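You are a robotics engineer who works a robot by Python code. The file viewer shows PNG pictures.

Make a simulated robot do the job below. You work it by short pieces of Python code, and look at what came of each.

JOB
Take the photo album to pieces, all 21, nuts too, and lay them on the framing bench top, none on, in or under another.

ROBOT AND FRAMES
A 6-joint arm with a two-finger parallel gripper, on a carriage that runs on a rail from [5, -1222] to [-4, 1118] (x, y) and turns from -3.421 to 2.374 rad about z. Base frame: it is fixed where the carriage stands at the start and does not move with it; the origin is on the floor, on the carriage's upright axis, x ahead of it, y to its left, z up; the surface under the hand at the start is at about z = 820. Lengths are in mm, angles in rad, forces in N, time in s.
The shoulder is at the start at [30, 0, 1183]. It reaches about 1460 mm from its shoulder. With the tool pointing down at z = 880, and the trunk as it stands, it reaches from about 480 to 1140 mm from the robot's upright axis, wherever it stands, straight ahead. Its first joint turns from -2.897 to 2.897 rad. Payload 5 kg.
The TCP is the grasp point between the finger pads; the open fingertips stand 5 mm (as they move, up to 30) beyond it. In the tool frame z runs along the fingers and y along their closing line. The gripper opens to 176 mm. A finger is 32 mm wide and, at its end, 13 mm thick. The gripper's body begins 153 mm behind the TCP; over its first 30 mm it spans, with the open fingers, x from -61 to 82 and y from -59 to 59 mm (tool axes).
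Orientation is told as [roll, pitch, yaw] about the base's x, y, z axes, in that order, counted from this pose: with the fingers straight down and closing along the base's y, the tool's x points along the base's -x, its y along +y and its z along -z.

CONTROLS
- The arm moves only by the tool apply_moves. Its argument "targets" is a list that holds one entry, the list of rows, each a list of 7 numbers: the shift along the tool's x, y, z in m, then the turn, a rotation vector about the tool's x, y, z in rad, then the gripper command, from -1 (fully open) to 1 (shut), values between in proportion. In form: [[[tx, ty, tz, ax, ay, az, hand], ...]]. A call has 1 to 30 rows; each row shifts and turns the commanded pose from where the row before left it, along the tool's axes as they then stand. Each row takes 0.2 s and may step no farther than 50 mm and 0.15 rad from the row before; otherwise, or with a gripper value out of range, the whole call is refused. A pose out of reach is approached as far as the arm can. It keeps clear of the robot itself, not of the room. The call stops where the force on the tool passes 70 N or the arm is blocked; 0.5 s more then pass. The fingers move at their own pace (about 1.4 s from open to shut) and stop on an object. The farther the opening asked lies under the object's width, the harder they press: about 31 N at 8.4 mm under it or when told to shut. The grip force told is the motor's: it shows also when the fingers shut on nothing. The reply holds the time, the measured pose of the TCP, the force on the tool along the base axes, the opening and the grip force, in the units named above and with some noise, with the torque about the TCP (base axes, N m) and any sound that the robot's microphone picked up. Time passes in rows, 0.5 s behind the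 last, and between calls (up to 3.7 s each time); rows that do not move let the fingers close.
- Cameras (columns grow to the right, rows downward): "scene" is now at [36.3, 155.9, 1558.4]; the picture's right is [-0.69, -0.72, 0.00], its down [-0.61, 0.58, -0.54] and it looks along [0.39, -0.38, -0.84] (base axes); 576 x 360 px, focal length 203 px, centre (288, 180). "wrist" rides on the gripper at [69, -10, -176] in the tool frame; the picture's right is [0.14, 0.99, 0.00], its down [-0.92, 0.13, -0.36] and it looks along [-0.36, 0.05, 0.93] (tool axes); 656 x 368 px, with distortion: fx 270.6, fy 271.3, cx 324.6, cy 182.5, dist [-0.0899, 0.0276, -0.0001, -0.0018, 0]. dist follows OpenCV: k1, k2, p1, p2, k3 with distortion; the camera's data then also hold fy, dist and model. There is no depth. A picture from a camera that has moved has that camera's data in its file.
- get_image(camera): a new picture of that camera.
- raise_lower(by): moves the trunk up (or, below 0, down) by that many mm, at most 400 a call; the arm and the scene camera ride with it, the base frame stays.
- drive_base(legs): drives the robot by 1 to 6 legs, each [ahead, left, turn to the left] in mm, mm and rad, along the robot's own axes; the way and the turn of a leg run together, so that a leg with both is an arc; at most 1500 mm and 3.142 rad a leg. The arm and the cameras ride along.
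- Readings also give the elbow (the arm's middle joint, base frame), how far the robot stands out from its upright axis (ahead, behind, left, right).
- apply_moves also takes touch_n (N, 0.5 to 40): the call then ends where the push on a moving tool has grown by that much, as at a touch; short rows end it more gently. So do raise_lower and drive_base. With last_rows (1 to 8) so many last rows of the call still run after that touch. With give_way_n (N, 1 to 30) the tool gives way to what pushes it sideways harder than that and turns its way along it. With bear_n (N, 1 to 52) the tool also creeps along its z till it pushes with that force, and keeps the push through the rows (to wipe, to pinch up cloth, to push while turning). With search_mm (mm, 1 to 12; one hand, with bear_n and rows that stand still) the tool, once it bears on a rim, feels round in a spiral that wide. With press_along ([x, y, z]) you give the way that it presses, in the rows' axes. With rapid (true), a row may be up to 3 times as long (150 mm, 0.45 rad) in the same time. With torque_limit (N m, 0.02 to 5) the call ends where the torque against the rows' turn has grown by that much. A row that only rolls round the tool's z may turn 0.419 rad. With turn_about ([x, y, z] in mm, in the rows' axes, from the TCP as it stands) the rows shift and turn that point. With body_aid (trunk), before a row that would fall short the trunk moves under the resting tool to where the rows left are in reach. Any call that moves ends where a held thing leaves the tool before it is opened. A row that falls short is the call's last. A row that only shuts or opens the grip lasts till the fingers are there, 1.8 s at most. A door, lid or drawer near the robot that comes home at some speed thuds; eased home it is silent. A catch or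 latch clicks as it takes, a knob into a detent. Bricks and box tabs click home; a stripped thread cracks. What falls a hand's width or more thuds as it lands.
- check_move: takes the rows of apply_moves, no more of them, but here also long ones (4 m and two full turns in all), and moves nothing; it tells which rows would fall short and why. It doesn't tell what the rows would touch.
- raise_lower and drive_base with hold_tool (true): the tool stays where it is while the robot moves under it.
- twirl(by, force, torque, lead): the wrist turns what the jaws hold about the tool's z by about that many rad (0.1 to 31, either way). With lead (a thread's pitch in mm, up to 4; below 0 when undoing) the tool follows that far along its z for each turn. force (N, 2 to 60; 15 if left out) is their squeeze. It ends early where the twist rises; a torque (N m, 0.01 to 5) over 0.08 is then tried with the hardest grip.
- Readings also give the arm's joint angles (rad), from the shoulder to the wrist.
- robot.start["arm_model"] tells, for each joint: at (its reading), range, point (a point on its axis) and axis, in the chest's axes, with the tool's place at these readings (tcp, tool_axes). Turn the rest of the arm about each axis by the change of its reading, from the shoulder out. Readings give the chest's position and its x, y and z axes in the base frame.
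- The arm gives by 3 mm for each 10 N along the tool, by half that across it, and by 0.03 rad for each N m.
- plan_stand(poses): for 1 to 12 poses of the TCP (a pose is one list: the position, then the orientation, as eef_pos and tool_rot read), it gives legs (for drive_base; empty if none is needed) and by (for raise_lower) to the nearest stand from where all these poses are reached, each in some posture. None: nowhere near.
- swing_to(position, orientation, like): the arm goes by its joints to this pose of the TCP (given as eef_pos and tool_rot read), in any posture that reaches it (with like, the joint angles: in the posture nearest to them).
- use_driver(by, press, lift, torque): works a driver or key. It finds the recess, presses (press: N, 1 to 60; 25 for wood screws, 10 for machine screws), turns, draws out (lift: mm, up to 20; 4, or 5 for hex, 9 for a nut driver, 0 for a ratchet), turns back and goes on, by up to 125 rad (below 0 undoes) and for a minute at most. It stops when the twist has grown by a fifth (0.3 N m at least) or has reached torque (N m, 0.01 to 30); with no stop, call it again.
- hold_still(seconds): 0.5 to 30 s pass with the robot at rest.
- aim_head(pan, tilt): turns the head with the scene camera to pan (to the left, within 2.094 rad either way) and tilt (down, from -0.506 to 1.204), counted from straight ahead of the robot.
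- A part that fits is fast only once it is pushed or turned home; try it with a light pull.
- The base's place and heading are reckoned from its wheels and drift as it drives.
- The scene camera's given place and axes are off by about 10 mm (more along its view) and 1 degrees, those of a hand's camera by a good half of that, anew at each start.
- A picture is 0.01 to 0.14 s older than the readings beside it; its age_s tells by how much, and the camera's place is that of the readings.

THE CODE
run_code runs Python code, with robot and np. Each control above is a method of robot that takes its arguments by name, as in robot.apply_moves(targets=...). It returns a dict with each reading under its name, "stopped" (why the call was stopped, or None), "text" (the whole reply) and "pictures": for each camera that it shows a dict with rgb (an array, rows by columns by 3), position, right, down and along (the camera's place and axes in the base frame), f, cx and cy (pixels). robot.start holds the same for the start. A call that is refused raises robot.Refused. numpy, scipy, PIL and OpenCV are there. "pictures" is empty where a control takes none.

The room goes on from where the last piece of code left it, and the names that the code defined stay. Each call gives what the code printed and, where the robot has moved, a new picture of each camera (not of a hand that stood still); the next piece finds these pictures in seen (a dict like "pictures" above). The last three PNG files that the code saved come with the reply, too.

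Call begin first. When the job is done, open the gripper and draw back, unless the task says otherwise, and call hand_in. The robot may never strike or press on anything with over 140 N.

Request:
begin()

```text
The code runs in /workdir/runs/start0.
t: 0.0
eef_pos: [556.1, -586.0, 1150.8]
tool_rot: [0.001, 0.0, 0.001]
force: [-0.2, 1.3, -0.3]
wrist_torque: [0.02, -0.01, -0.02]
finger_gap: 175.9
finger_force: 0.1
joint angles: [0.84, 0.545, 0.0, 1.635, 0.0, 0.962, -0.84]
elbow: [282.1, -278.1, 1716.5]
trunk travel left (down, up): [-150.0, 200.0]
robot x, y, heading: [-0.2, 1.3, 0.0]
stands out: [626.0, 247.0, 1348.0, 1453.0]
chest position: [-0.4, 0.2, 1183.2]
chest axes: [[1.0, 0.0, 0.0], [0.0, 1.0, 0.0], [0.0, 0.0, 1.0]]
head pan, tilt: [-0.764, 0.995]
at 0 s; pictures: scene, wrist
```

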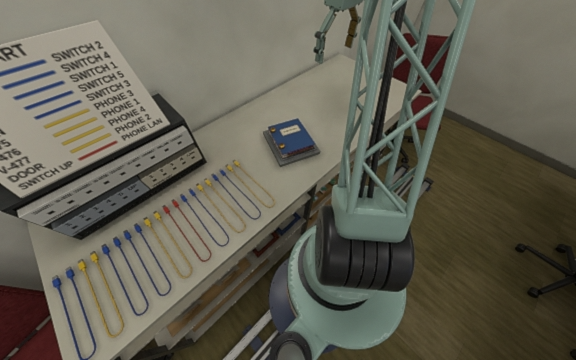

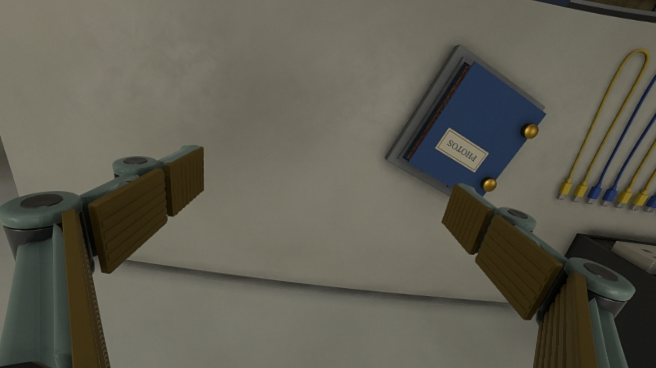

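```python
import numpy as np, cv2
from PIL import Image
s=robot.start
for k,v in s.items():
    if k not in('pictures',): print(k, v)
for c,p in s['pictures'].items():
    print(c,{k:v for k,v in p.items() if k!='rgb'})
Image.fromarray(s['pictures']['wrist']['rgb'][20:220,360:600]).resize((960,800),Image.LANCZOS).save('a.png')
Image.fromarray(s['pictures']['scene']['rgb']).resize((1440,900),Image.LANCZOS).save('b.png')
```

```text
stopped None
text t: 0.0
eef_pos: [556.1, -586.0, 1150.8]
tool_rot: [0.001, 0.0, 0.001]
force: [-0.2, 1.3, -0.3]
wrist_torque: [0.02, -0.01, -0.02]
finger_gap: 175.9
finger_force: 0.1
joint angles: [0.84, 0.545, 0.0, 1.635, 0.0, 0.962, -0.84]
elbow: [282.1, -278.1, 1716.5]
trunk travel left (down, up): [-150.0, 200.0]
robot x, y, heading: [-0.2, 1.3, 0.0]
stands out: [626.0, 247.0, 1348.0, 1453.0]
chest position: [-0.4, 0.2, 1183.2]
chest axes: [[1.0, 0.0, 0.0], [0.0, 1.0, 0.0], [0.0, 0.0, 1.0]]
head pan, tilt: [-0.764, 0.995]
t 0.0
eef_pos [556.1, -586.0, 1150.8]
tool_rot [0.001, 0.0, 0.001]
force [-0.2, 1.3, -0.3]
wrist_torque [0.02, -0.01, -0.02]
finger_gap 175.9
finger_force 0.1
joint angles [0.84, 0.545, 0.0, 1.635, 0.0, 0.962, -0.84]
elbow [282.1, -278.1, 1716.5]
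trunk travel left (down, up) [-150.0, 200.0]
robot x, y, heading [-0.2, 1.3, 0.0]
stands out [626.0, 247.0, 1348.0, 1453.0]
chest position [-0.4, 0.2, 1183.2]
chest axes [[1.0, 0.0, 0.0], [0.0, 1.0, 0.0], [0.0, 0.0, 1.0]]
head pan, tilt [-0.764, 0.995]
arm_model {'at': [0.83933, 0.54542, 0.0, 1.6345, 0.0, 0.96168, -0.83933], 'range': [[-2.86234, 2.86234], [-1.46608, 2.05949], [0.0, 0.0], [0.03491, 2.56563], [-2.86234, 2.86234], [-2.00713, 2.00713], [-3.00197, 3.00197]], 'point': [[30.0, 0.0, -178.0], [30.0, 0.0, 0.0], [97.5, -75.2, 166.6], [280.8, -279.4, 532.0], [380.5, -390.4, 482.8], [555.7, -585.7, 299.8], [555.7, -585.7, 229.8]], 'axis': [[0.0, 0.0, -1.0], [0.7442, 0.668, 0.0], [0.0, 0.0, 0.0], [0.7442, 0.668, 0.0], [0.5478, -0.6103, -0.5721], [0.7442, 0.668, -0.0001], [0.0, -0.0001, -1.0]], 'slides': [False, False, False, False, False, False, False], 'tcp': [555.7, -585.7, -33.2], 'tool_axes': [[-1.0, 0.0, 0.0], [0.0, 1.0, -0.0001], [0.0, -0.0001, -1.0]]}
scene {'position': array([  36.3,  155.9, 1558.4]), 'right': array([-0.6924, -0.7216,  0.    ]), 'down': array([-0.6054,  0.5809, -0.5441]), 'along': array([ 0.3926, -0.3767, -0.839 ]), 'f': 203.3, 'cx': 288.0, 'cy': 180.0, 'age_s': 0.12}
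wrist {'position': array([ 488.6, -593.9, 1325.4]), 'right': array([-0.1396,  0.9902, -0.0015]), 'down': array([0.923 , 0.1307, 0.362 ]), 'along': array([ 0.3586,  0.0492, -0.9322]), 'f': 270.6, 'cx': 324.6, 'cy': 182.5, 'fy': 271.3, 'dist': array([-0.0899,  0.0276, -0.0001, -0.0018,  0.    ]), 'model': 'radial', 'age_s': 0.133}
at 0 s; pictures: a.png, b.png
```

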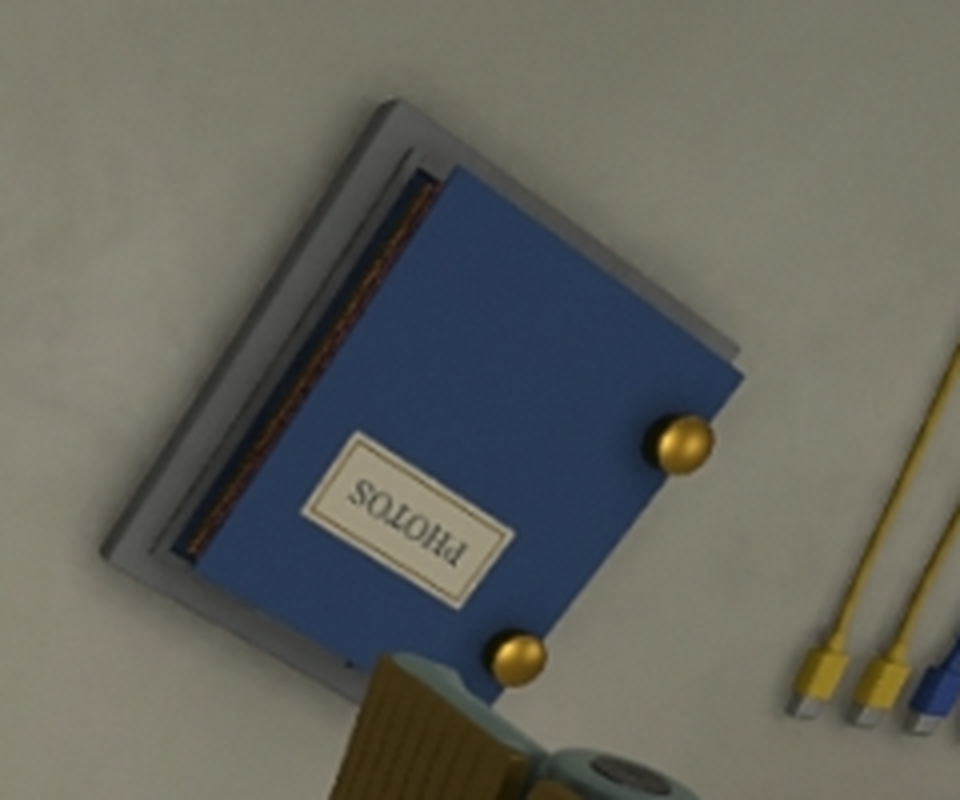

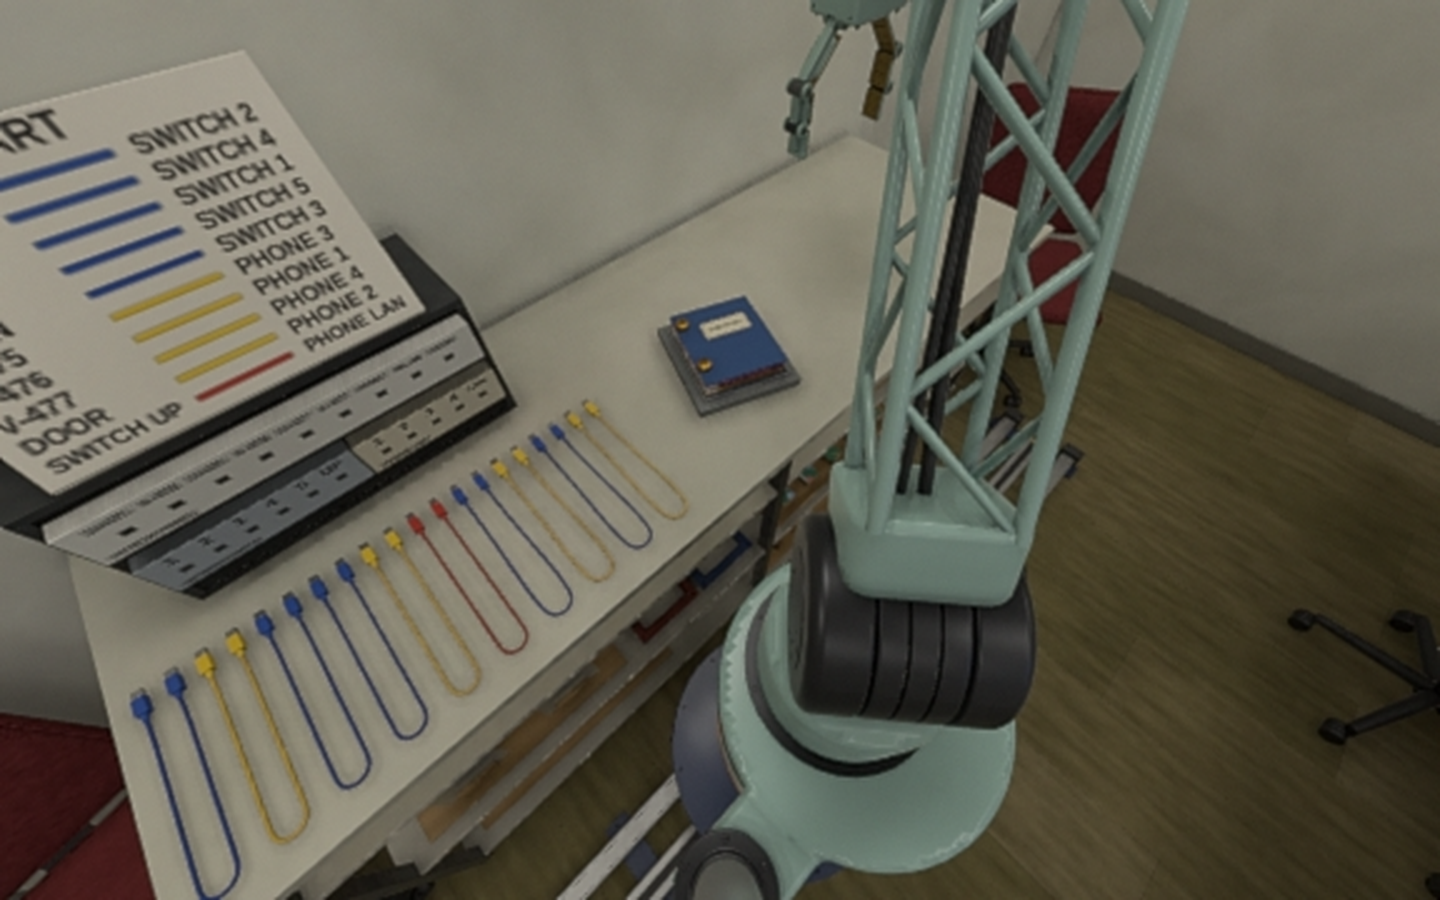

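```python
from scipy.spatial.transform import Rotation as Rot
R0=np.diag([-1.,1,-1])
def Rof(rpy): return Rot.from_euler('xyz',rpy).as_matrix()@R0
def rpyof(R): return Rot.from_matrix(R@R0.T).as_euler('xyz')
def ray(p,u,v):
    if 'dist' in p:
        K=np.array([[p['f'],0,p['cx']],[0,p['fy'],p['cy']],[0,0,1]])
        x,y=cv2.undistortPointsIter(np.array([[[u,v]]],float),K,np.array(p['dist']),None,None,(3,100,1e-9))[0,0]
    else: x=(u-p['cx'])/p['f'];y=(v-p['cy'])/p['f']
    d=x*np.array(p['right'])+y*np.array(p['down'])+np.array(p['along'])
    return d/np.linalg.norm(d)
def hit(p,u,v,z):
    d=ray(p,u,v);o=np.array(p['position']);return o+d*(z-o[2])/d[2]
def proj(p,P):
    P=np.atleast_2d(P).astype(float)-p['position']
    x=P@p['right'];y=P@p['down'];z=P@p['along'];x=x/z;y=y/z
    if 'dist' in p:
        k1,k2,p1,p2,k3=p['dist'];r2=x*x+y*y;g=1+k1*r2+k2*r2**2
        x,y=x*g+2*p1*x*y+p2*(r2+2*x*x),y*g+p1*(r2+2*y*y)+2*p2*x*y
        return np.c_[x*p['f']+p['cx'],y*p['fy']+p['cy']]
    return np.c_[x*p['f']+p['cx'],y*p['f']+p['cy']]
def tri(obs):
    A=np.zeros((3,3));b=np.zeros(3)
    for p,u,v in obs:
        d=ray(p,u,v);M=np.eye(3)-np.outer(d,d);A+=M;b+=M@p['position']
    X=np.linalg.solve(A,b)
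    return X,[np.round(proj(p,X)[0]-[u,v],1) for p,u,v in obs]
def crop(p,x0,y0,x1,y1,sc,name,gain=1.0):
    im=np.clip(p['rgb'][y0:y1,x0:x1].astype(float)*gain,0,255).astype(np.uint8)
    Image.fromarray(im).resize((int((x1-x0)*sc),int((y1-y0)*sc)),Image.BICUBIC).save(name)
W=s['pictures']['wrist'];S=s['pictures']['scene']
for n,(u,v) in dict(nut1=(531,131),nut2=(489,185),c1=(474,62),c2=(546,114),c3=(408,163)).items(): print(n,hit(W,u,v,860))
for n,(u,v) in dict(b1=(458,45),b2=(386,158),back=(130,262),back2=(500,301),front=(560,5),end=(0,150),cable=(565,195),cable2=(640,48)).items(): print(n,hit(W,u,v,820))
for n,(u,v) in dict(farback=(338,54),farfront=(420,92),front=(120,355),front2=(335,170),nearback=(28,222),cab=(237,162),cab2=(272,205),rack=(206,162)).items(): print(n,hit(S,u,v,820))
```

```text
nut1 [ 517.02602027 -214.12156759  860.        ]
nut2 [ 628.55801765 -256.66677379  860.        ]
c1 [ 425.01476453 -356.83563312  860.        ]
c2 [ 483.87757596 -198.12200143  860.        ]
c3 [ 609.01395622 -424.92583613  860.        ]
b1 [ 397.81931225 -373.27731031  820.        ]
b2 [ 615.73203971 -455.95892224  820.        ]
back [ 948.79238329 -997.48138264  820.        ]
back2 [942.13594525 -75.10435483 820.        ]
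front [ 307.75208345 -215.53009368  820.        ]
end [  705.60140841 -1235.28096269   820.        ]
cable [638.46307505 -44.63950489 820.        ]
cable2 [348.42991815 -42.20357527 820.        ]
farback [  915.5865124  -1189.39577358   820.        ]
farfront [  287.23619527 -1185.95092241   820.        ]
front [286.87390922 562.35554771 820.        ]
front2 [ 274.76086606 -364.19031619  820.        ]
nearback [931.18983224 672.91766198 820.        ]
cab [615.10299047 -74.82957946 820.        ]
cab2 [340.04146898 -46.63049002 820.        ]
rack [713.68375749  27.90855094 820.        ]
at 0 s; pictures: none, as the robot has not moved
```

```python
ST={'r':robot.start,'g':-1.0}
def upd(r):
    ST['r']=r; return r
def pose():
    r=ST['r'];return np.array(r['eef_pos'],float),Rof(r['tool_rot'])
def g_of(gap): return float(np.clip(1-gap/88.,-1,1))
def brief(r=None,tag=''):
    r=r or ST['r']
    print(tag,'t',r['t'],'pos',r['eef_pos'],'rot',r['tool_rot'],'F',r['force'],'T',r['wrist_torque'],'gap',r['finger_gap'],'ff',r['finger_force'],'stop',r['stopped'])
    for l in r['text'].split('\n'):
        if not any(l.startswith(k) for k in('t:','eef_pos','tool_rot','force:','wrist_torque','finger_','joint angles','elbow','trunk travel','robot x','stands out','chest','head pan')): print('    |',l)
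def rows_to(p0,Ra,p1,Rb,g,step=40,astep=0.12):
    rv=Rot.from_matrix(Ra.T@Rb).as_rotvec()
    n=int(max(1,np.ceil(np.linalg.norm(p1-p0)/step),np.ceil(np.linalg.norm(rv)/astep)))
    rows=[];Rc=Ra.copy()
    for i in range(n):
        d=Rc.T@((p1-p0)/n)/1000
        rows.append([*d,*(rv/n),g]);Rc=Rc@Rot.from_rotvec(rv/n).as_matrix()
    return rows
def send(rows,**kw):
    for i in range(0,len(rows),30):
        r=upd(robot.apply_moves(targets=[[list(map(float,x)) for x in rows[i:i+30]]],**kw))
        if r['stopped']: break
    return r
def go(p=None,rpy=None,R=None,gap=None,step=40,astep=0.12,q=False,**kw):
    p0,Ra=pose()
    if gap is not None: ST['g']=g_of(gap)
    p1=p0 if p is None else np.array(p,float)
    Rb=R if R is not None else (Ra if rpy is None else Rof(rpy))
    r=send(rows_to(p0,Ra,p1,Rb,ST['g'],step,astep),**kw)
    if not q or r['stopped']: brief(r)
    return r
def grip(gap,n=1,q=False):
    ST['g']=g_of(gap) if gap>0 else 1.0
    r=send([[0,0,0,0,0,0,ST['g']]]*n)
    if not q: brief(r)
    return r
def snap(c='wrist'):
    r=robot.get_image(camera=c);return r['pictures'][c]
r=go([545,-315,1000],[0,0,-0.354])
P1=snap()
crop(P1,150,0,520,368,2.5,'a.png',1.3)
```

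```text
t 2.2 pos [545.4, -315.8, 1002.2] rot [-0.008, 0.0, -0.355] F [-0.2, 0.4, 0.2] T [-0.01, 0.04, -0.01] gap 175.9 ff 0.1 stop None
    | joints allow a turn about the tool's z of: [3.142, -2.793]
at 2 s; pictures: scene, wrist, a.png
```

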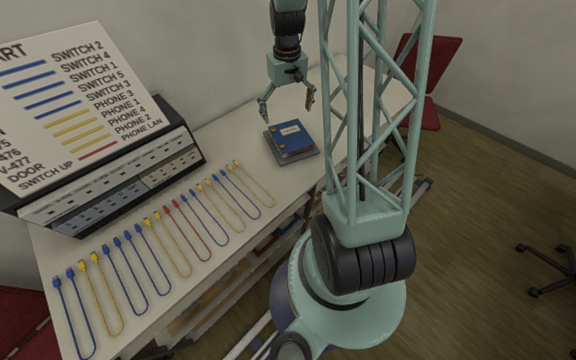

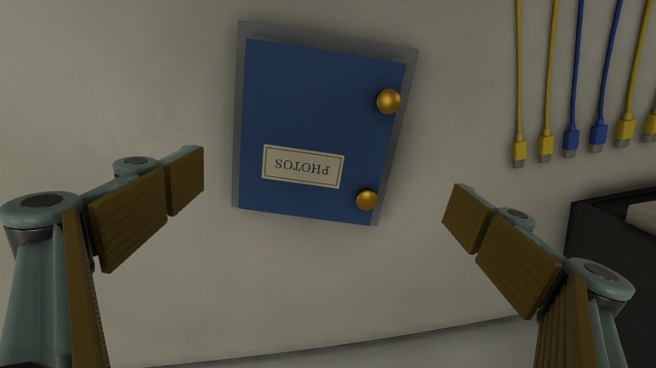

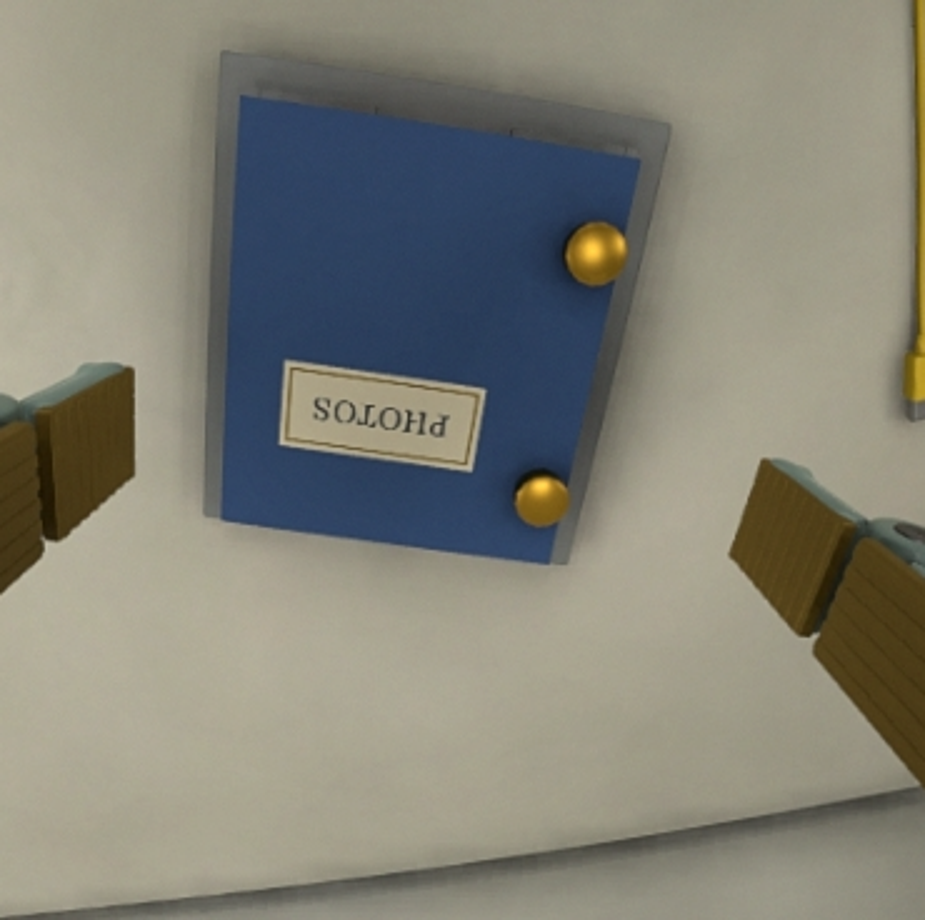

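```python
X,e=tri([(W,531,131),(P1,388.5,101.5)]);print(X,e)
X,e=tri([(W,489,185),(P1,366.5,200)]);print(X,e)
X,e=tri([(W,474,62),(P1,246,38)]);print(X,e)
X,e=tri([(W,546,114),(P1,406,63)]);print(X,e)
X,e=tri([(W,408,163),(P1,238.5,208)]);print(X,e)
X,e=tri([(W,460,45),(P1,239,20.5)]);print(X,e)
ya=-0.354
ex=np.array([np.cos(ya),np.sin(ya),0]);ey=np.array([-np.sin(ya),np.cos(ya),0]);ez=np.array([0,0,1.])
C=np.array([545,-312,0.])
tp=C-ey*170+ez*930
p0,Ra=pose()
rows=rows_to(p0,Ra,tp,Rof([0,-0.6,ya+np.pi/2]),-1,step=4000,astep=3)
print(robot.check_move(targets=[[list(map(float,x)) for x in rows]])['text'])
```

```text
[ 513.62412005 -239.80186406  891.07449942] [array([ 0.2, -0.9]), array([0.4, 1.4])]
[ 618.07540246 -279.64106809  890.74318692] [array([-0.1, -0.7]), array([0.5, 1. ])]
[ 424.96623767 -367.35386172  881.53600626] [array([ 0.8, -2. ]), array([0.8, 3.2])]
[ 481.51898236 -214.02997262  878.58401015] [array([ 0.5, -1.5]), array([0.4, 2.5])]
[ 601.0140438  -433.74439213  882.61833703] [array([-0. , -1.2]), array([0.6, 1.6])]
[ 398.42205321 -379.10207179  842.25430161] [array([ 0.8, -1.8]), array([0.7, 2.7])]
every row is in reach
at 2 s; pictures: scene, wrist
```

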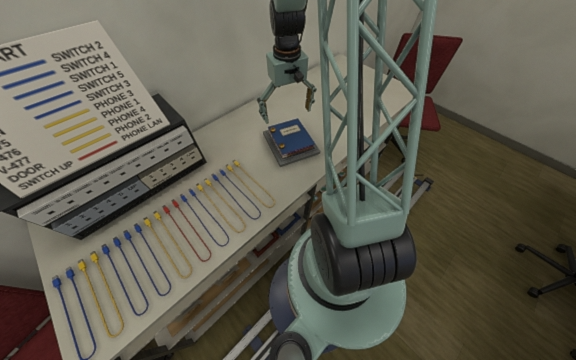

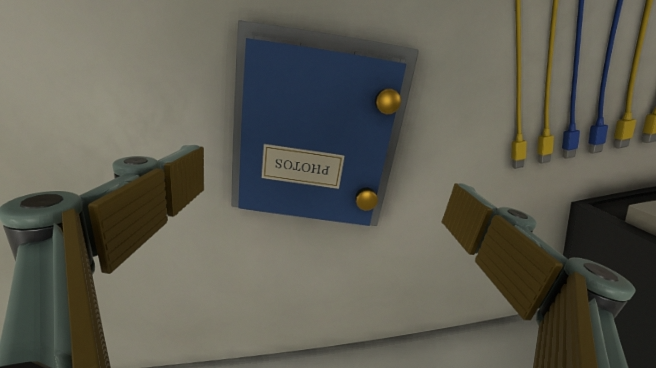

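```python
go(C-ey*170+ez*1000,[0,0,ya+np.pi/2])
go(C-ey*150+ez*915,[0,-0.7,ya+np.pi/2])
P2=snap()
crop(P2,150,50,520,260,3.5,'a.png',1.5)
```

```text
t 5.5 pos [484.8, -469.0, 994.3] rot [-0.004, -0.013, 1.219] F [0.0, 0.0, -0.2] T [0.02, -0.03, 0.01] gap 175.9 ff 0.0 stop None
    | joints allow a turn about the tool's z of: [5.061, -0.873]
 t 7.3 pos [493.2, -453.1, 917.0] rot [0.007, -0.697, 1.206] F [0.5, -0.7, -0.3] T [0.04, -0.07, 0.01] gap 175.9 ff 0.0 stop None
    | joints allow a turn about the tool's z of: [5.76, -0.175]
at 7 s; pictures: scene, wrist, a.png
```

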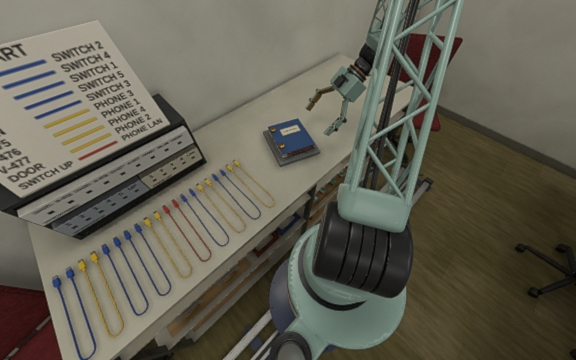

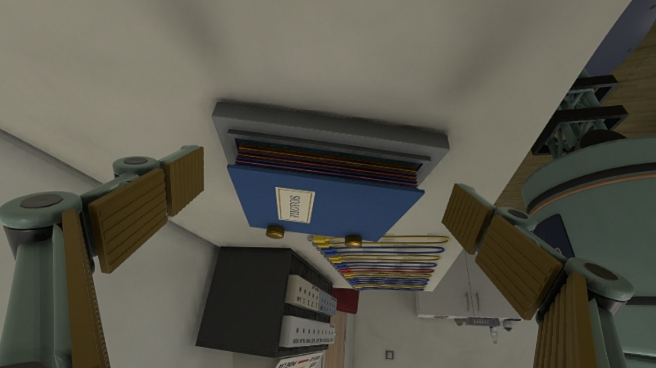

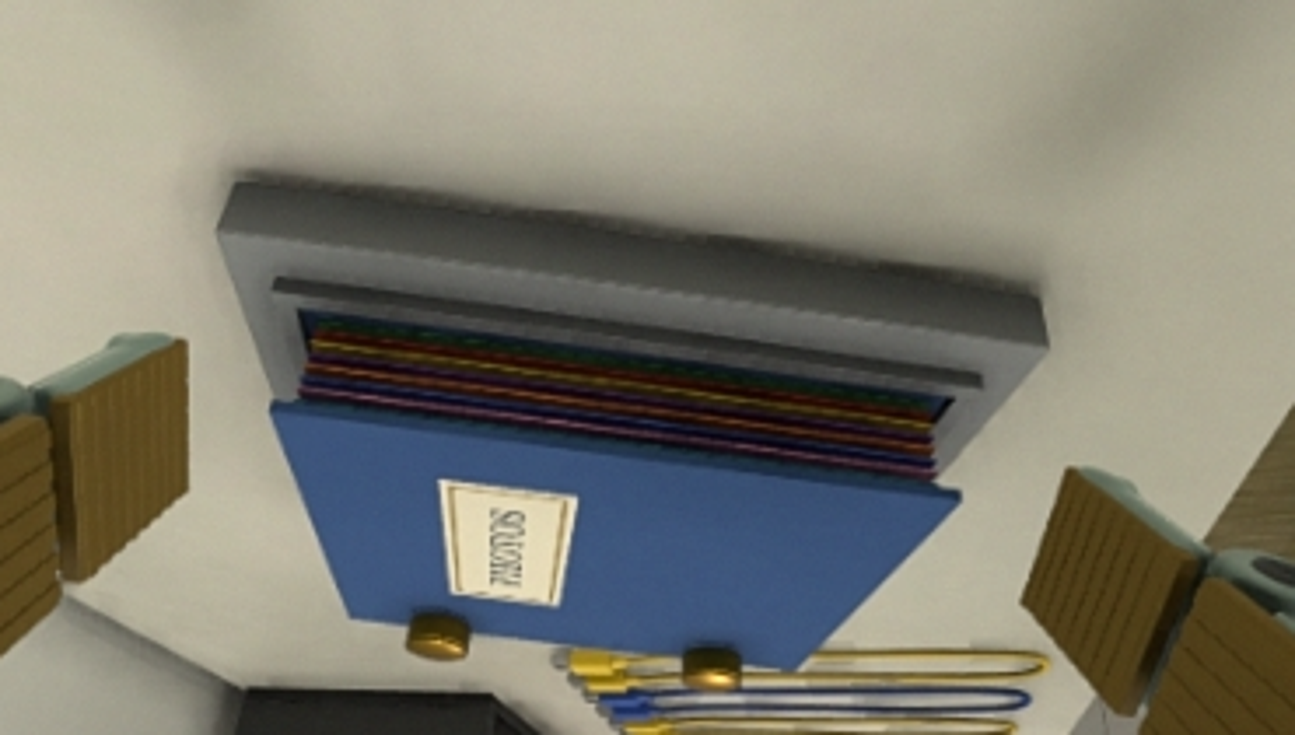

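```python
def chk(p,rpy):
    p0,Ra=pose()
    rows=rows_to(p0,Ra,np.array(p,float),Rof(rpy),ST['g'],step=4000,astep=3.2)
    print(robot.check_move(targets=[[list(map(float,x)) for x in rows]])['text'])
def cropr(p,x0,y0,x1,y1,sc,name,gain=1.0):
    im=np.clip(p['rgb'][y0:y1,x0:x1].astype(float)*gain,0,255).astype(np.uint8)[::-1,::-1]
    Image.fromarray(im).resize((int((x1-x0)*sc),int((y1-y0)*sc)),Image.BICUBIC).save(name)
go(C-ey*150+ez*1000,[0,0,ya+np.pi/2])
go(C+ez*1000,[0,0,ya])
chk(C-ex*120+ey*40+ez*915,[0,-0.6,ya])
chk(C+ey*110+ez*915,[0,-0.7,ya-np.pi/2])
chk(C+ex*120+ey*40+ez*915,[0,-0.6,ya+np.pi])
print(robot.plan_stand(poses=[[*(C-ex*120+ey*40+ez*915),0,-0.6,ya]]))
```

```text
t 9.0 pos [494.8, -454.4, 996.6] rot [-0.007, -0.003, 1.217] F [-0.6, -0.8, -0.5] T [0.13, -0.01, -0.02] gap 175.9 ff 0.0 stop None
    | joints allow a turn about the tool's z of: [4.887, -1.047]
 t 12.2 pos [541.9, -312.5, 1001.5] rot [-0.013, 0.006, -0.351] F [-0.8, -0.9, 0.1] T [0.05, 0.02, 0.02] gap 175.9 ff 0.0 stop None
    | joints allow a turn about the tool's z of: [3.142, -2.793]
would fall short: row 1 (row 1: the arm can't take that pose from this posture; short by 99.0 mm and 0.401 rad; no clear posture reaches the last pose from here; it does with the tool turned by [0.175, 0.489, 0.0] rad about the base axes; with body_aid the robot looks for a place from which the rows are in reach)
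every row is in reach
would fall short: row 1 (row 1: joint 6 at its end (1 is at the shoulder); short by 3.0 mm and 0.07 rad; no clear posture reaches the last pose from here; it does with the tool turned by [0.209, -0.07, -0.14] rad about the base axes; with body_aid the robot looks for a place from which the rows are in reach)
{'stopped': None, 'text': 'legs: [[-0.9, 228.6, 0.0]]\nby: 0.0', 'legs': [[-0.9, 228.6, 0.0]], 'by': 0.0, 'pictures': {}}
at 12 s; pictures: scene, wrist
```

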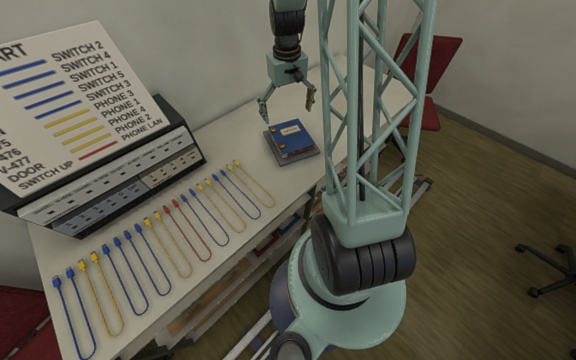

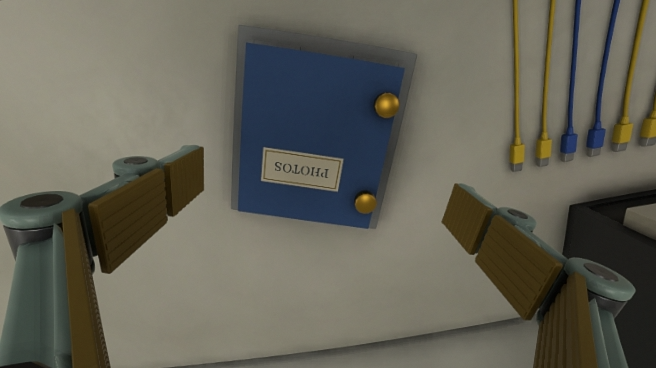

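```python
P1b=snap()
chk([560,-175,915],[0,-0.7,-1.55])
go([560,-175,1000],[0,0,-1.55])
go([560,-175,915],[0,-0.7,-1.55])
P3=snap()
cropr(P3,150,50,520,280,3.5,'a.png',1.5)
```

```text
would fall short: row 1 (row 1: joint 6 at its end (1 is at the shoulder); short by 8.0 mm and 0.07 rad; another posture of the arm reaches the last pose; with body_aid the robot looks for a place from which the rows are in reach)
 t 14.7 pos [559.2, -174.8, 999.9] rot [0.0, 0.004, -1.548] F [-0.4, -0.2, 0.8] T [-0.01, -0.07, -0.01] gap 175.9 ff 0.0 stop None
    | joints allow a turn about the tool's z of: [1.745, -4.189]
 t 16.6 pos [561.3, -174.4, 921.4] rot [-0.005, -0.633, -1.553] F [0.4, -0.3, 0.2] T [-0.03, 0.05, -0.07] gap 175.9 ff 0.0 stop None
    | out of reach, approached as far as the arm can: row 6 (row 6: joint 6 at its end (1 is at the shoulder); short by 8.0 mm and 0.07 rad)
    | joints allow a turn about the tool's z of: [0.0, -5.934]
at 17 s; pictures: scene, wrist, a.png
```

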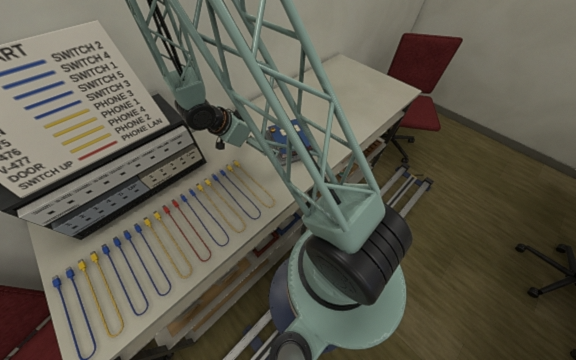

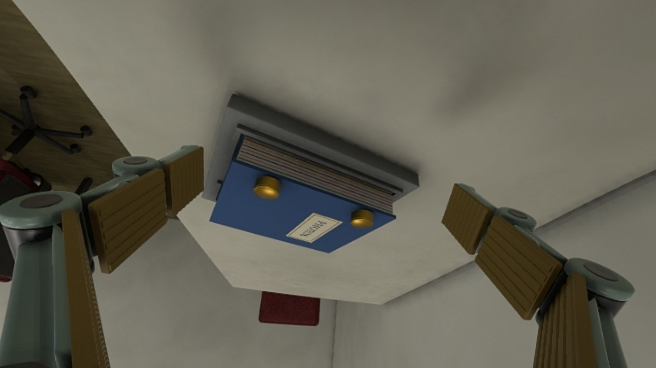

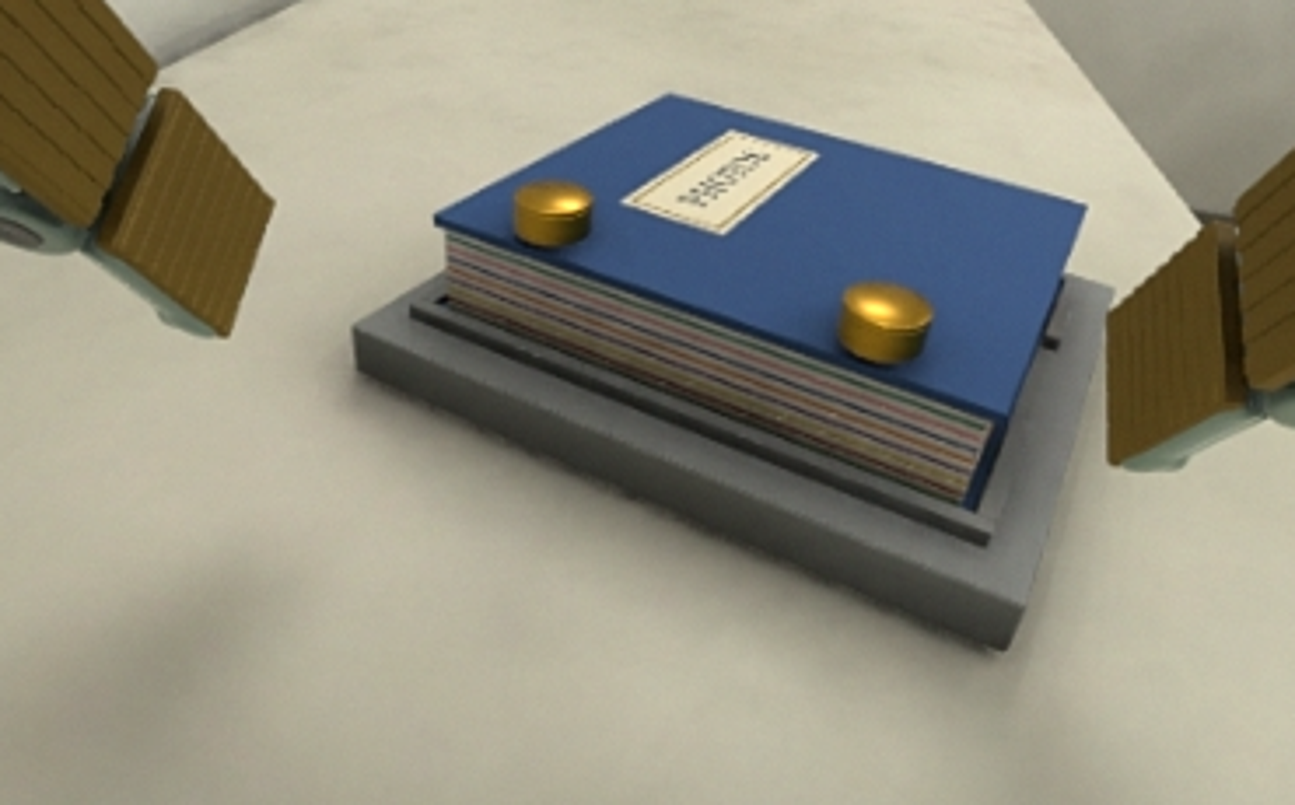

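```python
go([560,-200,1000],[0,0,-1.55])
V=[]
def view(p,rpy):
    go(p,rpy,q=True); upd(robot.hold_still(seconds=0.5)); P=snap(); V.append(P); return P
view([545,-300,960],[0,0,-1.92])
view([560,-300,950],[0,0,-0.354])
view([545,-300,960],[0,0,1.22])
view([520,-330,960],[0,0,2.2])
view([545,-300,1060],[0,0,0.5])
im=np.vstack([np.hstack([V[0]['rgb'],V[1]['rgb']]),np.hstack([V[2]['rgb'],V[3]['rgb']])])
Image.fromarray(im).save('a.png')
```

```text
t 18.5 pos [560.4, -199.9, 1001.6] rot [0.0, -0.006, -1.546] F [0.2, 0.7, 0.0] T [-0.02, 0.06, 0.01] gap 175.9 ff 0.2 stop None
    | joints allow a turn about the tool's z of: [1.745, -4.189]
at 34 s; pictures: scene, wrist, a.png
```

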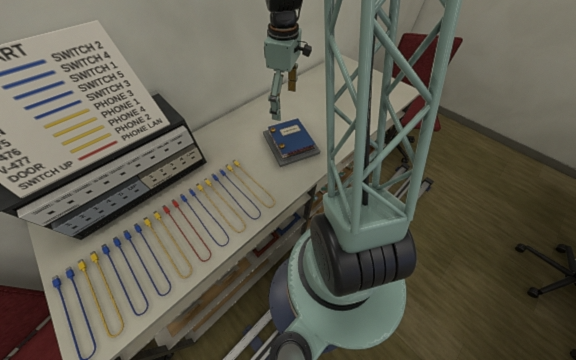

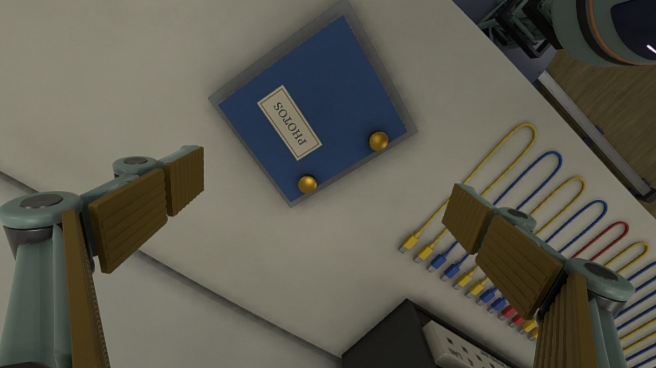

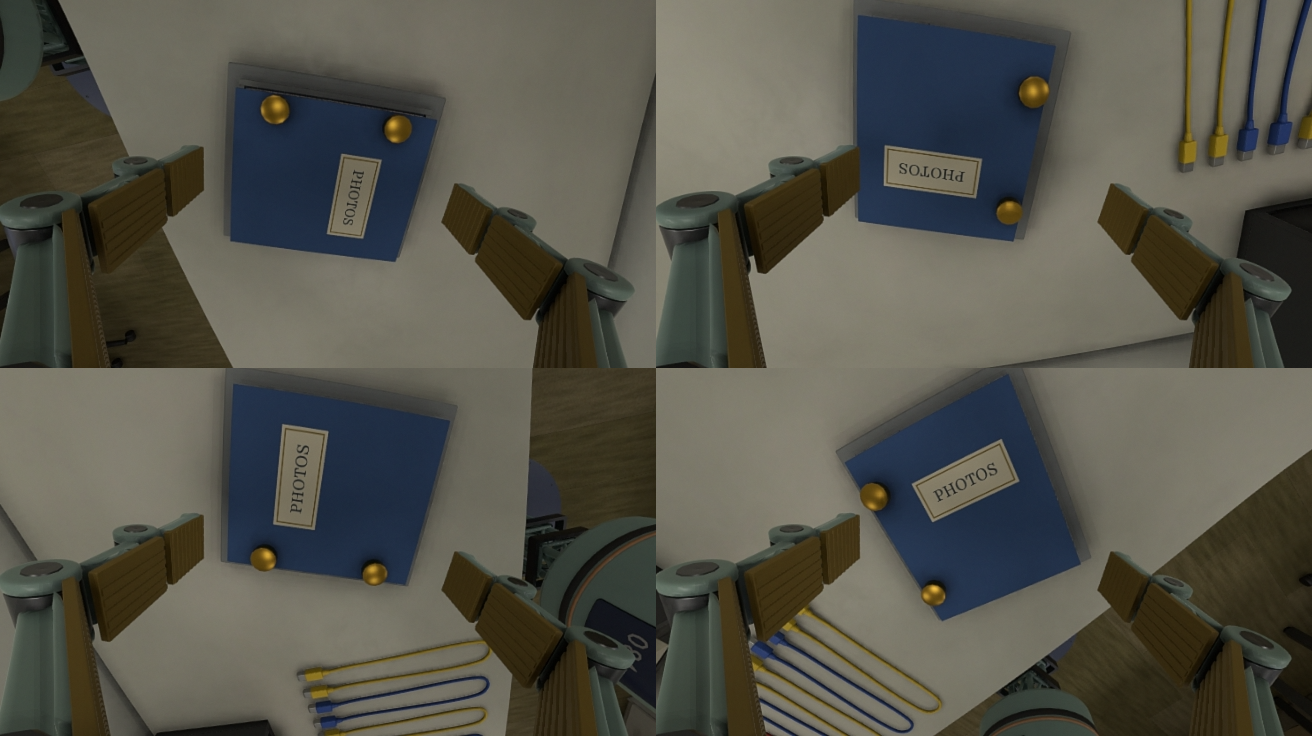

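```python
from scipy.optimize import least_squares
from scipy.ndimage import map_coordinates, gaussian_filter
def und(p,uv):
    K=np.array([[p['f'],0,p['cx']],[0,p['fy'],p['cy']],[0,0,1]])
    return cv2.undistortPointsIter(np.array(uv,float).reshape(-1,1,2),K,np.array(p['dist']),None,None,(3,100,1e-9))[:,0]
def corr(p,c):
    B=np.c_[p['right'],p['down'],p['along']]
    U,_,Vt=np.linalg.svd(B);B=U@Vt
    q=dict(p);q['position']=np.array(p['position'])+B@c[:3]
    B2=B@Rot.from_rotvec(c[3:6]).as_matrix()
    q['right'],q['down'],q['along']=B2.T
    return q
def edgepts(p,A,B,F,sign,rng=5,n=24,t0=.1,t1=.9):
    # edge from A to B; sign>0: F rises toward the left-normal given by 'inside' point
    ts=np.linspace(t0,t1,n);P=A[None]+ts[:,None]*(B-A)[None]
    uv=proj(p,P);uv2=proj(p,P+(B-A)*0.001);t=uv2-uv;t/=np.linalg.norm(t,axis=1)[:,None]
    nr=np.c_[-t[:,1],t[:,0]]
    ins=proj(p,sign)[0]
    if np.dot(ins-uv[n//2],nr[n//2])<0: nr=-nr
    out=[]
    ss=np.arange(-rng,rng+.01,.1)
    for a,b in zip(uv,nr):
        q=a[None]+ss[:,None]*b[None]
        if q[:,0].min()<1 or q[:,1].min()<1 or q[:,0].max()>654 or q[:,1].max()>366: continue
        v=map_coordinates(F,[q[:,1],q[:,0]],order=3,prefilter=False)
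        g=np.gradient(v);i=np.argmax(g)
        if 0<i<len(ss)-1: out.append(q[i])
    return np.array(out)
def feat(p,kind):
    im=p['rgb'].astype(float)
    if kind=='blue': return (im[...,2]-im[...,0])
    if kind=='label': return im[...,0]
    return im.mean(2)
allV=V+[P1,P1b,P2,P3]
lab=np.array([hit(V[1],u,v,880) for u,v in [(229,145),(326,158),(320,198),(228,185)]])
cov=np.array([hit(V[1],u,v,880) for u,v in [(203,15),(400,45),(359,241),(202,220)]])
print(lab,cov)
obs=[]
clicks=[[(231,241),(237,87),(437,119),(395,262)],[(203,15),(400,45),(359,241),(202,220)],[(450,52),(407,217),(227,193),(234,16)],[(425,196),(287,252),(190,94),(352,6)],[(344,14),(408,131),(291,202),(218,104)],[(246,38),(406,63),(370,226),(238.5,208)]]
def res(x):
    c=x[:6];P=x[6:].reshape(-1,3)
    return np.concatenate([(proj(corr(p,c),P)-np.array(k)).ravel() for p,k in zip(allV,clicks)]+[c[:3]/10,c[3:]/0.02])
o=least_squares(res,np.r_[np.zeros(6),cov.ravel()]);print(o.x[:6],o.x[6:].reshape(-1,3),np.std(o.fun))
CC=o.x[:6];cov=o.x[6:].reshape(-1,3)
lab=np.array([hit(corr(V[1],CC),u,v,cov[:,2].mean()) for u,v in [(229,145),(326,158),(320,198),(228,185)]])
for it in range(2):
    obs=[]
    for vi,p in enumerate(allV):
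        q=corr(p,CC)
        for k,(Q,kind) in enumerate([(cov,'blue'),(lab,'label')]):
            if k==0 and vi>=7: continue
            F=feat(p,kind)
            for e in range(4):
                pts=edgepts(q,Q[e],Q[(e+1)%4],F,Q.mean(0),rng=2.5 if k==0 else 2)
                if len(pts)>5: obs.append((vi,k,e,und(p,pts)))
    def res2(x):
        c=x[:6];P=x[6:].reshape(2,4,3);out=[c[:3]/10,c[3:]/0.02]
        qs=[corr(p,c) for p in allV]
        for vi,k,e,xy in obs:
            q=qs[vi];B=np.c_[q['right'],q['down'],q['along']]
            a=(P[k,e]-q['position'])@B;b=(P[k,(e+1)%4]-q['position'])@B
            l=np.cross(a,b);l/=np.linalg.norm(l[:2])
            out.append((xy@l[:2]+l[2])*270)
        return np.concatenate(out)
    o=least_squares(res2,np.r_[CC,cov.ravel(),lab.ravel()],loss='soft_l1',f_scale=0.5)
    CC=o.x[:6];cov,lab=o.x[6:].reshape(2,4,3)
    print(CC,np.median(abs(o.fun)));print(cov.round(1));print(lab.round(1))
print([np.linalg.norm(cov[i]-cov[(i+1)%4]).round(1) for i in range(4)],[np.arctan2(*(cov[(i+1)%4]-cov[i])[1::-1]) for i in range(4)])
```

```text
[[ 529.72333698 -381.42283794  880.        ]
 [ 561.44140084 -295.89889816  880.        ]
 [ 600.21393291 -310.41700187  880.        ]
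 [ 567.49369268 -395.84500336  880.        ]] [[ 421.87662448 -367.67793825  880.        ]
 [ 479.25432669 -214.94370051  880.        ]
 [ 657.88964035 -280.90420707  880.        ]
 [ 598.82670729 -436.57261226  880.        ]]
[-1.81708211  0.73207675 -4.03061697  0.00421832 -0.00750731  0.01410197] [[ 418.62930604 -367.99242557  885.60125   ]
 [ 478.23537963 -216.4166055   884.76068534]
 [ 654.92696105 -285.55359167  884.41465138]
 [ 593.66687661 -437.04456006  886.82673532]] 0.5176242427934801
[-2.23392377e+00 -2.28883050e+00  3.38590150e+00  2.44269044e-03
 -5.01560386e-03  2.68025624e-02] 0.2211715674853526
[[ 418.4 -366.2  879.1]
 [ 480.  -216.1  879.2]
 [ 654.2 -287.3  878.9]
 [ 592.9 -437.7  878.1]]
[[ 524.5 -381.5  880.4]
 [ 558.9 -298.1  879.4]
 [ 596.3 -313.4  878.9]
 [ 561.9 -397.1  879.2]]
[-2.72108977e+00 -3.45589623e+00  5.73309530e+00  1.03069160e-03
 -2.91406370e-03  2.48959868e-02] 0.23051575409100675
[[ 418.9 -366.4  877.3]
 [ 479.8 -216.5  877.2]
 [ 653.9 -286.9  877.3]
 [ 593.  -437.2  876.4]]
[[ 524.7 -381.4  878.1]
 [ 558.8 -298.   877.8]
 [ 596.1 -313.1  877.5]
 [ 562.  -396.7  877.4]]
[np.float64(161.8), np.float64(187.8), np.float64(162.1), np.float64(187.9)] [np.float64(1.1849234502890906), np.float64(-0.3847472249004747), np.float64(-1.9558246181617722), np.float64(2.75535675753815)]
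at 34 s; pictures: none, as the robot has not moved
```

```python
def still(sec=0.5):
    return upd(robot.hold_still(seconds=sec))
def settle(p,rpy,n=3,tol=0.3,atol=0.0015):
    for i in range(n):
        p0,Ra=pose()
        if np.abs(p0-p).max()<tol and Rot.from_matrix(Ra.T@Rof(rpy)).magnitude()<atol: break
        go(p,rpy,q=True)
    return ST['r']
def down(dz,touch=3,st=1.0):
    p0,Ra=pose();n=int(np.ceil(dz/st))
    d=Ra.T@np.array([0,0,-dz/n/1000])
    return send([[*d,0,0,0,ST['g']]]*n,touch_n=touch)
go([560,-620,1000],[0,0,-0.385],q=True)
go([560,-620,870],[0,0,-0.385],q=True)
settle([560,-620,870],[0,0,-0.385]);brief()
for i in range(3): brief(still())
go([560,-620,845],[0,0,-0.385],q=True)
r=down(30,3,2);brief(r);brief(still(1))
```

```text
t 39.2 pos [560.9, -619.9, 870.8] rot [-0.007, 0.0, -0.383] F [0.8, 0.8, -0.7] T [-0.01, 0.01, -0.02] gap 175.9 ff 0.1 stop None
    | joints allow a turn about the tool's z of: [3.491, -2.443]
 t 39.7 pos [560.8, -620.0, 870.7] rot [-0.007, 0.002, -0.383] F [0.0, 0.0, 0.1] T [0.01, 0.01, -0.01] gap 175.9 ff 0.0 stop None
    | mean force: [-0.18, 0.01, 0.04]
 t 40.2 pos [560.9, -621.4, 869.7] rot [-0.007, 0.002, -0.383] F [-0.1, -0.1, 0.7] T [0.01, 0.02, -0.03] gap 175.9 ff 0.1 stop None
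    | mean force: [0.21, -0.09, -0.33]
 t 40.7 pos [560.9, -621.4, 869.7] rot [-0.007, 0.002, -0.383] F [0.0, -0.4, -0.8] T [0.01, -0.01, 0.02] gap 175.9 ff 0.1 stop None
    | mean force: [0.1, 0.2, 0.02]
 t 44.3 pos [560.3, -619.9, 824.2] rot [0.001, 0.0, -0.385] F [0.0, 0.3, 1.0] T [-0.03, 0.04, 0.0] gap 175.9 ff 0.3 stop stopped in row 13: the force on the tool changed by as much as was asked; the commanded pose now lies on the row's line, as far along as the tool got
    | joints allow a turn about the tool's z of: [3.491, -2.443]
    | stopped in row 13: the force on the tool changed by as much as was asked; the commanded pose now lies on the row's line, as far along as the tool got
 t 45.3 pos [560.3, -619.9, 824.3] rot [0.001, 0.0, -0.385] F [0.1, 0.4, 0.2] T [-0.09, 0.02, -0.05] gap 175.9 ff 0.1 stop None
    | mean force: [-0.05, 0.0, 0.41]
at 45 s; pictures: scene, wrist
```

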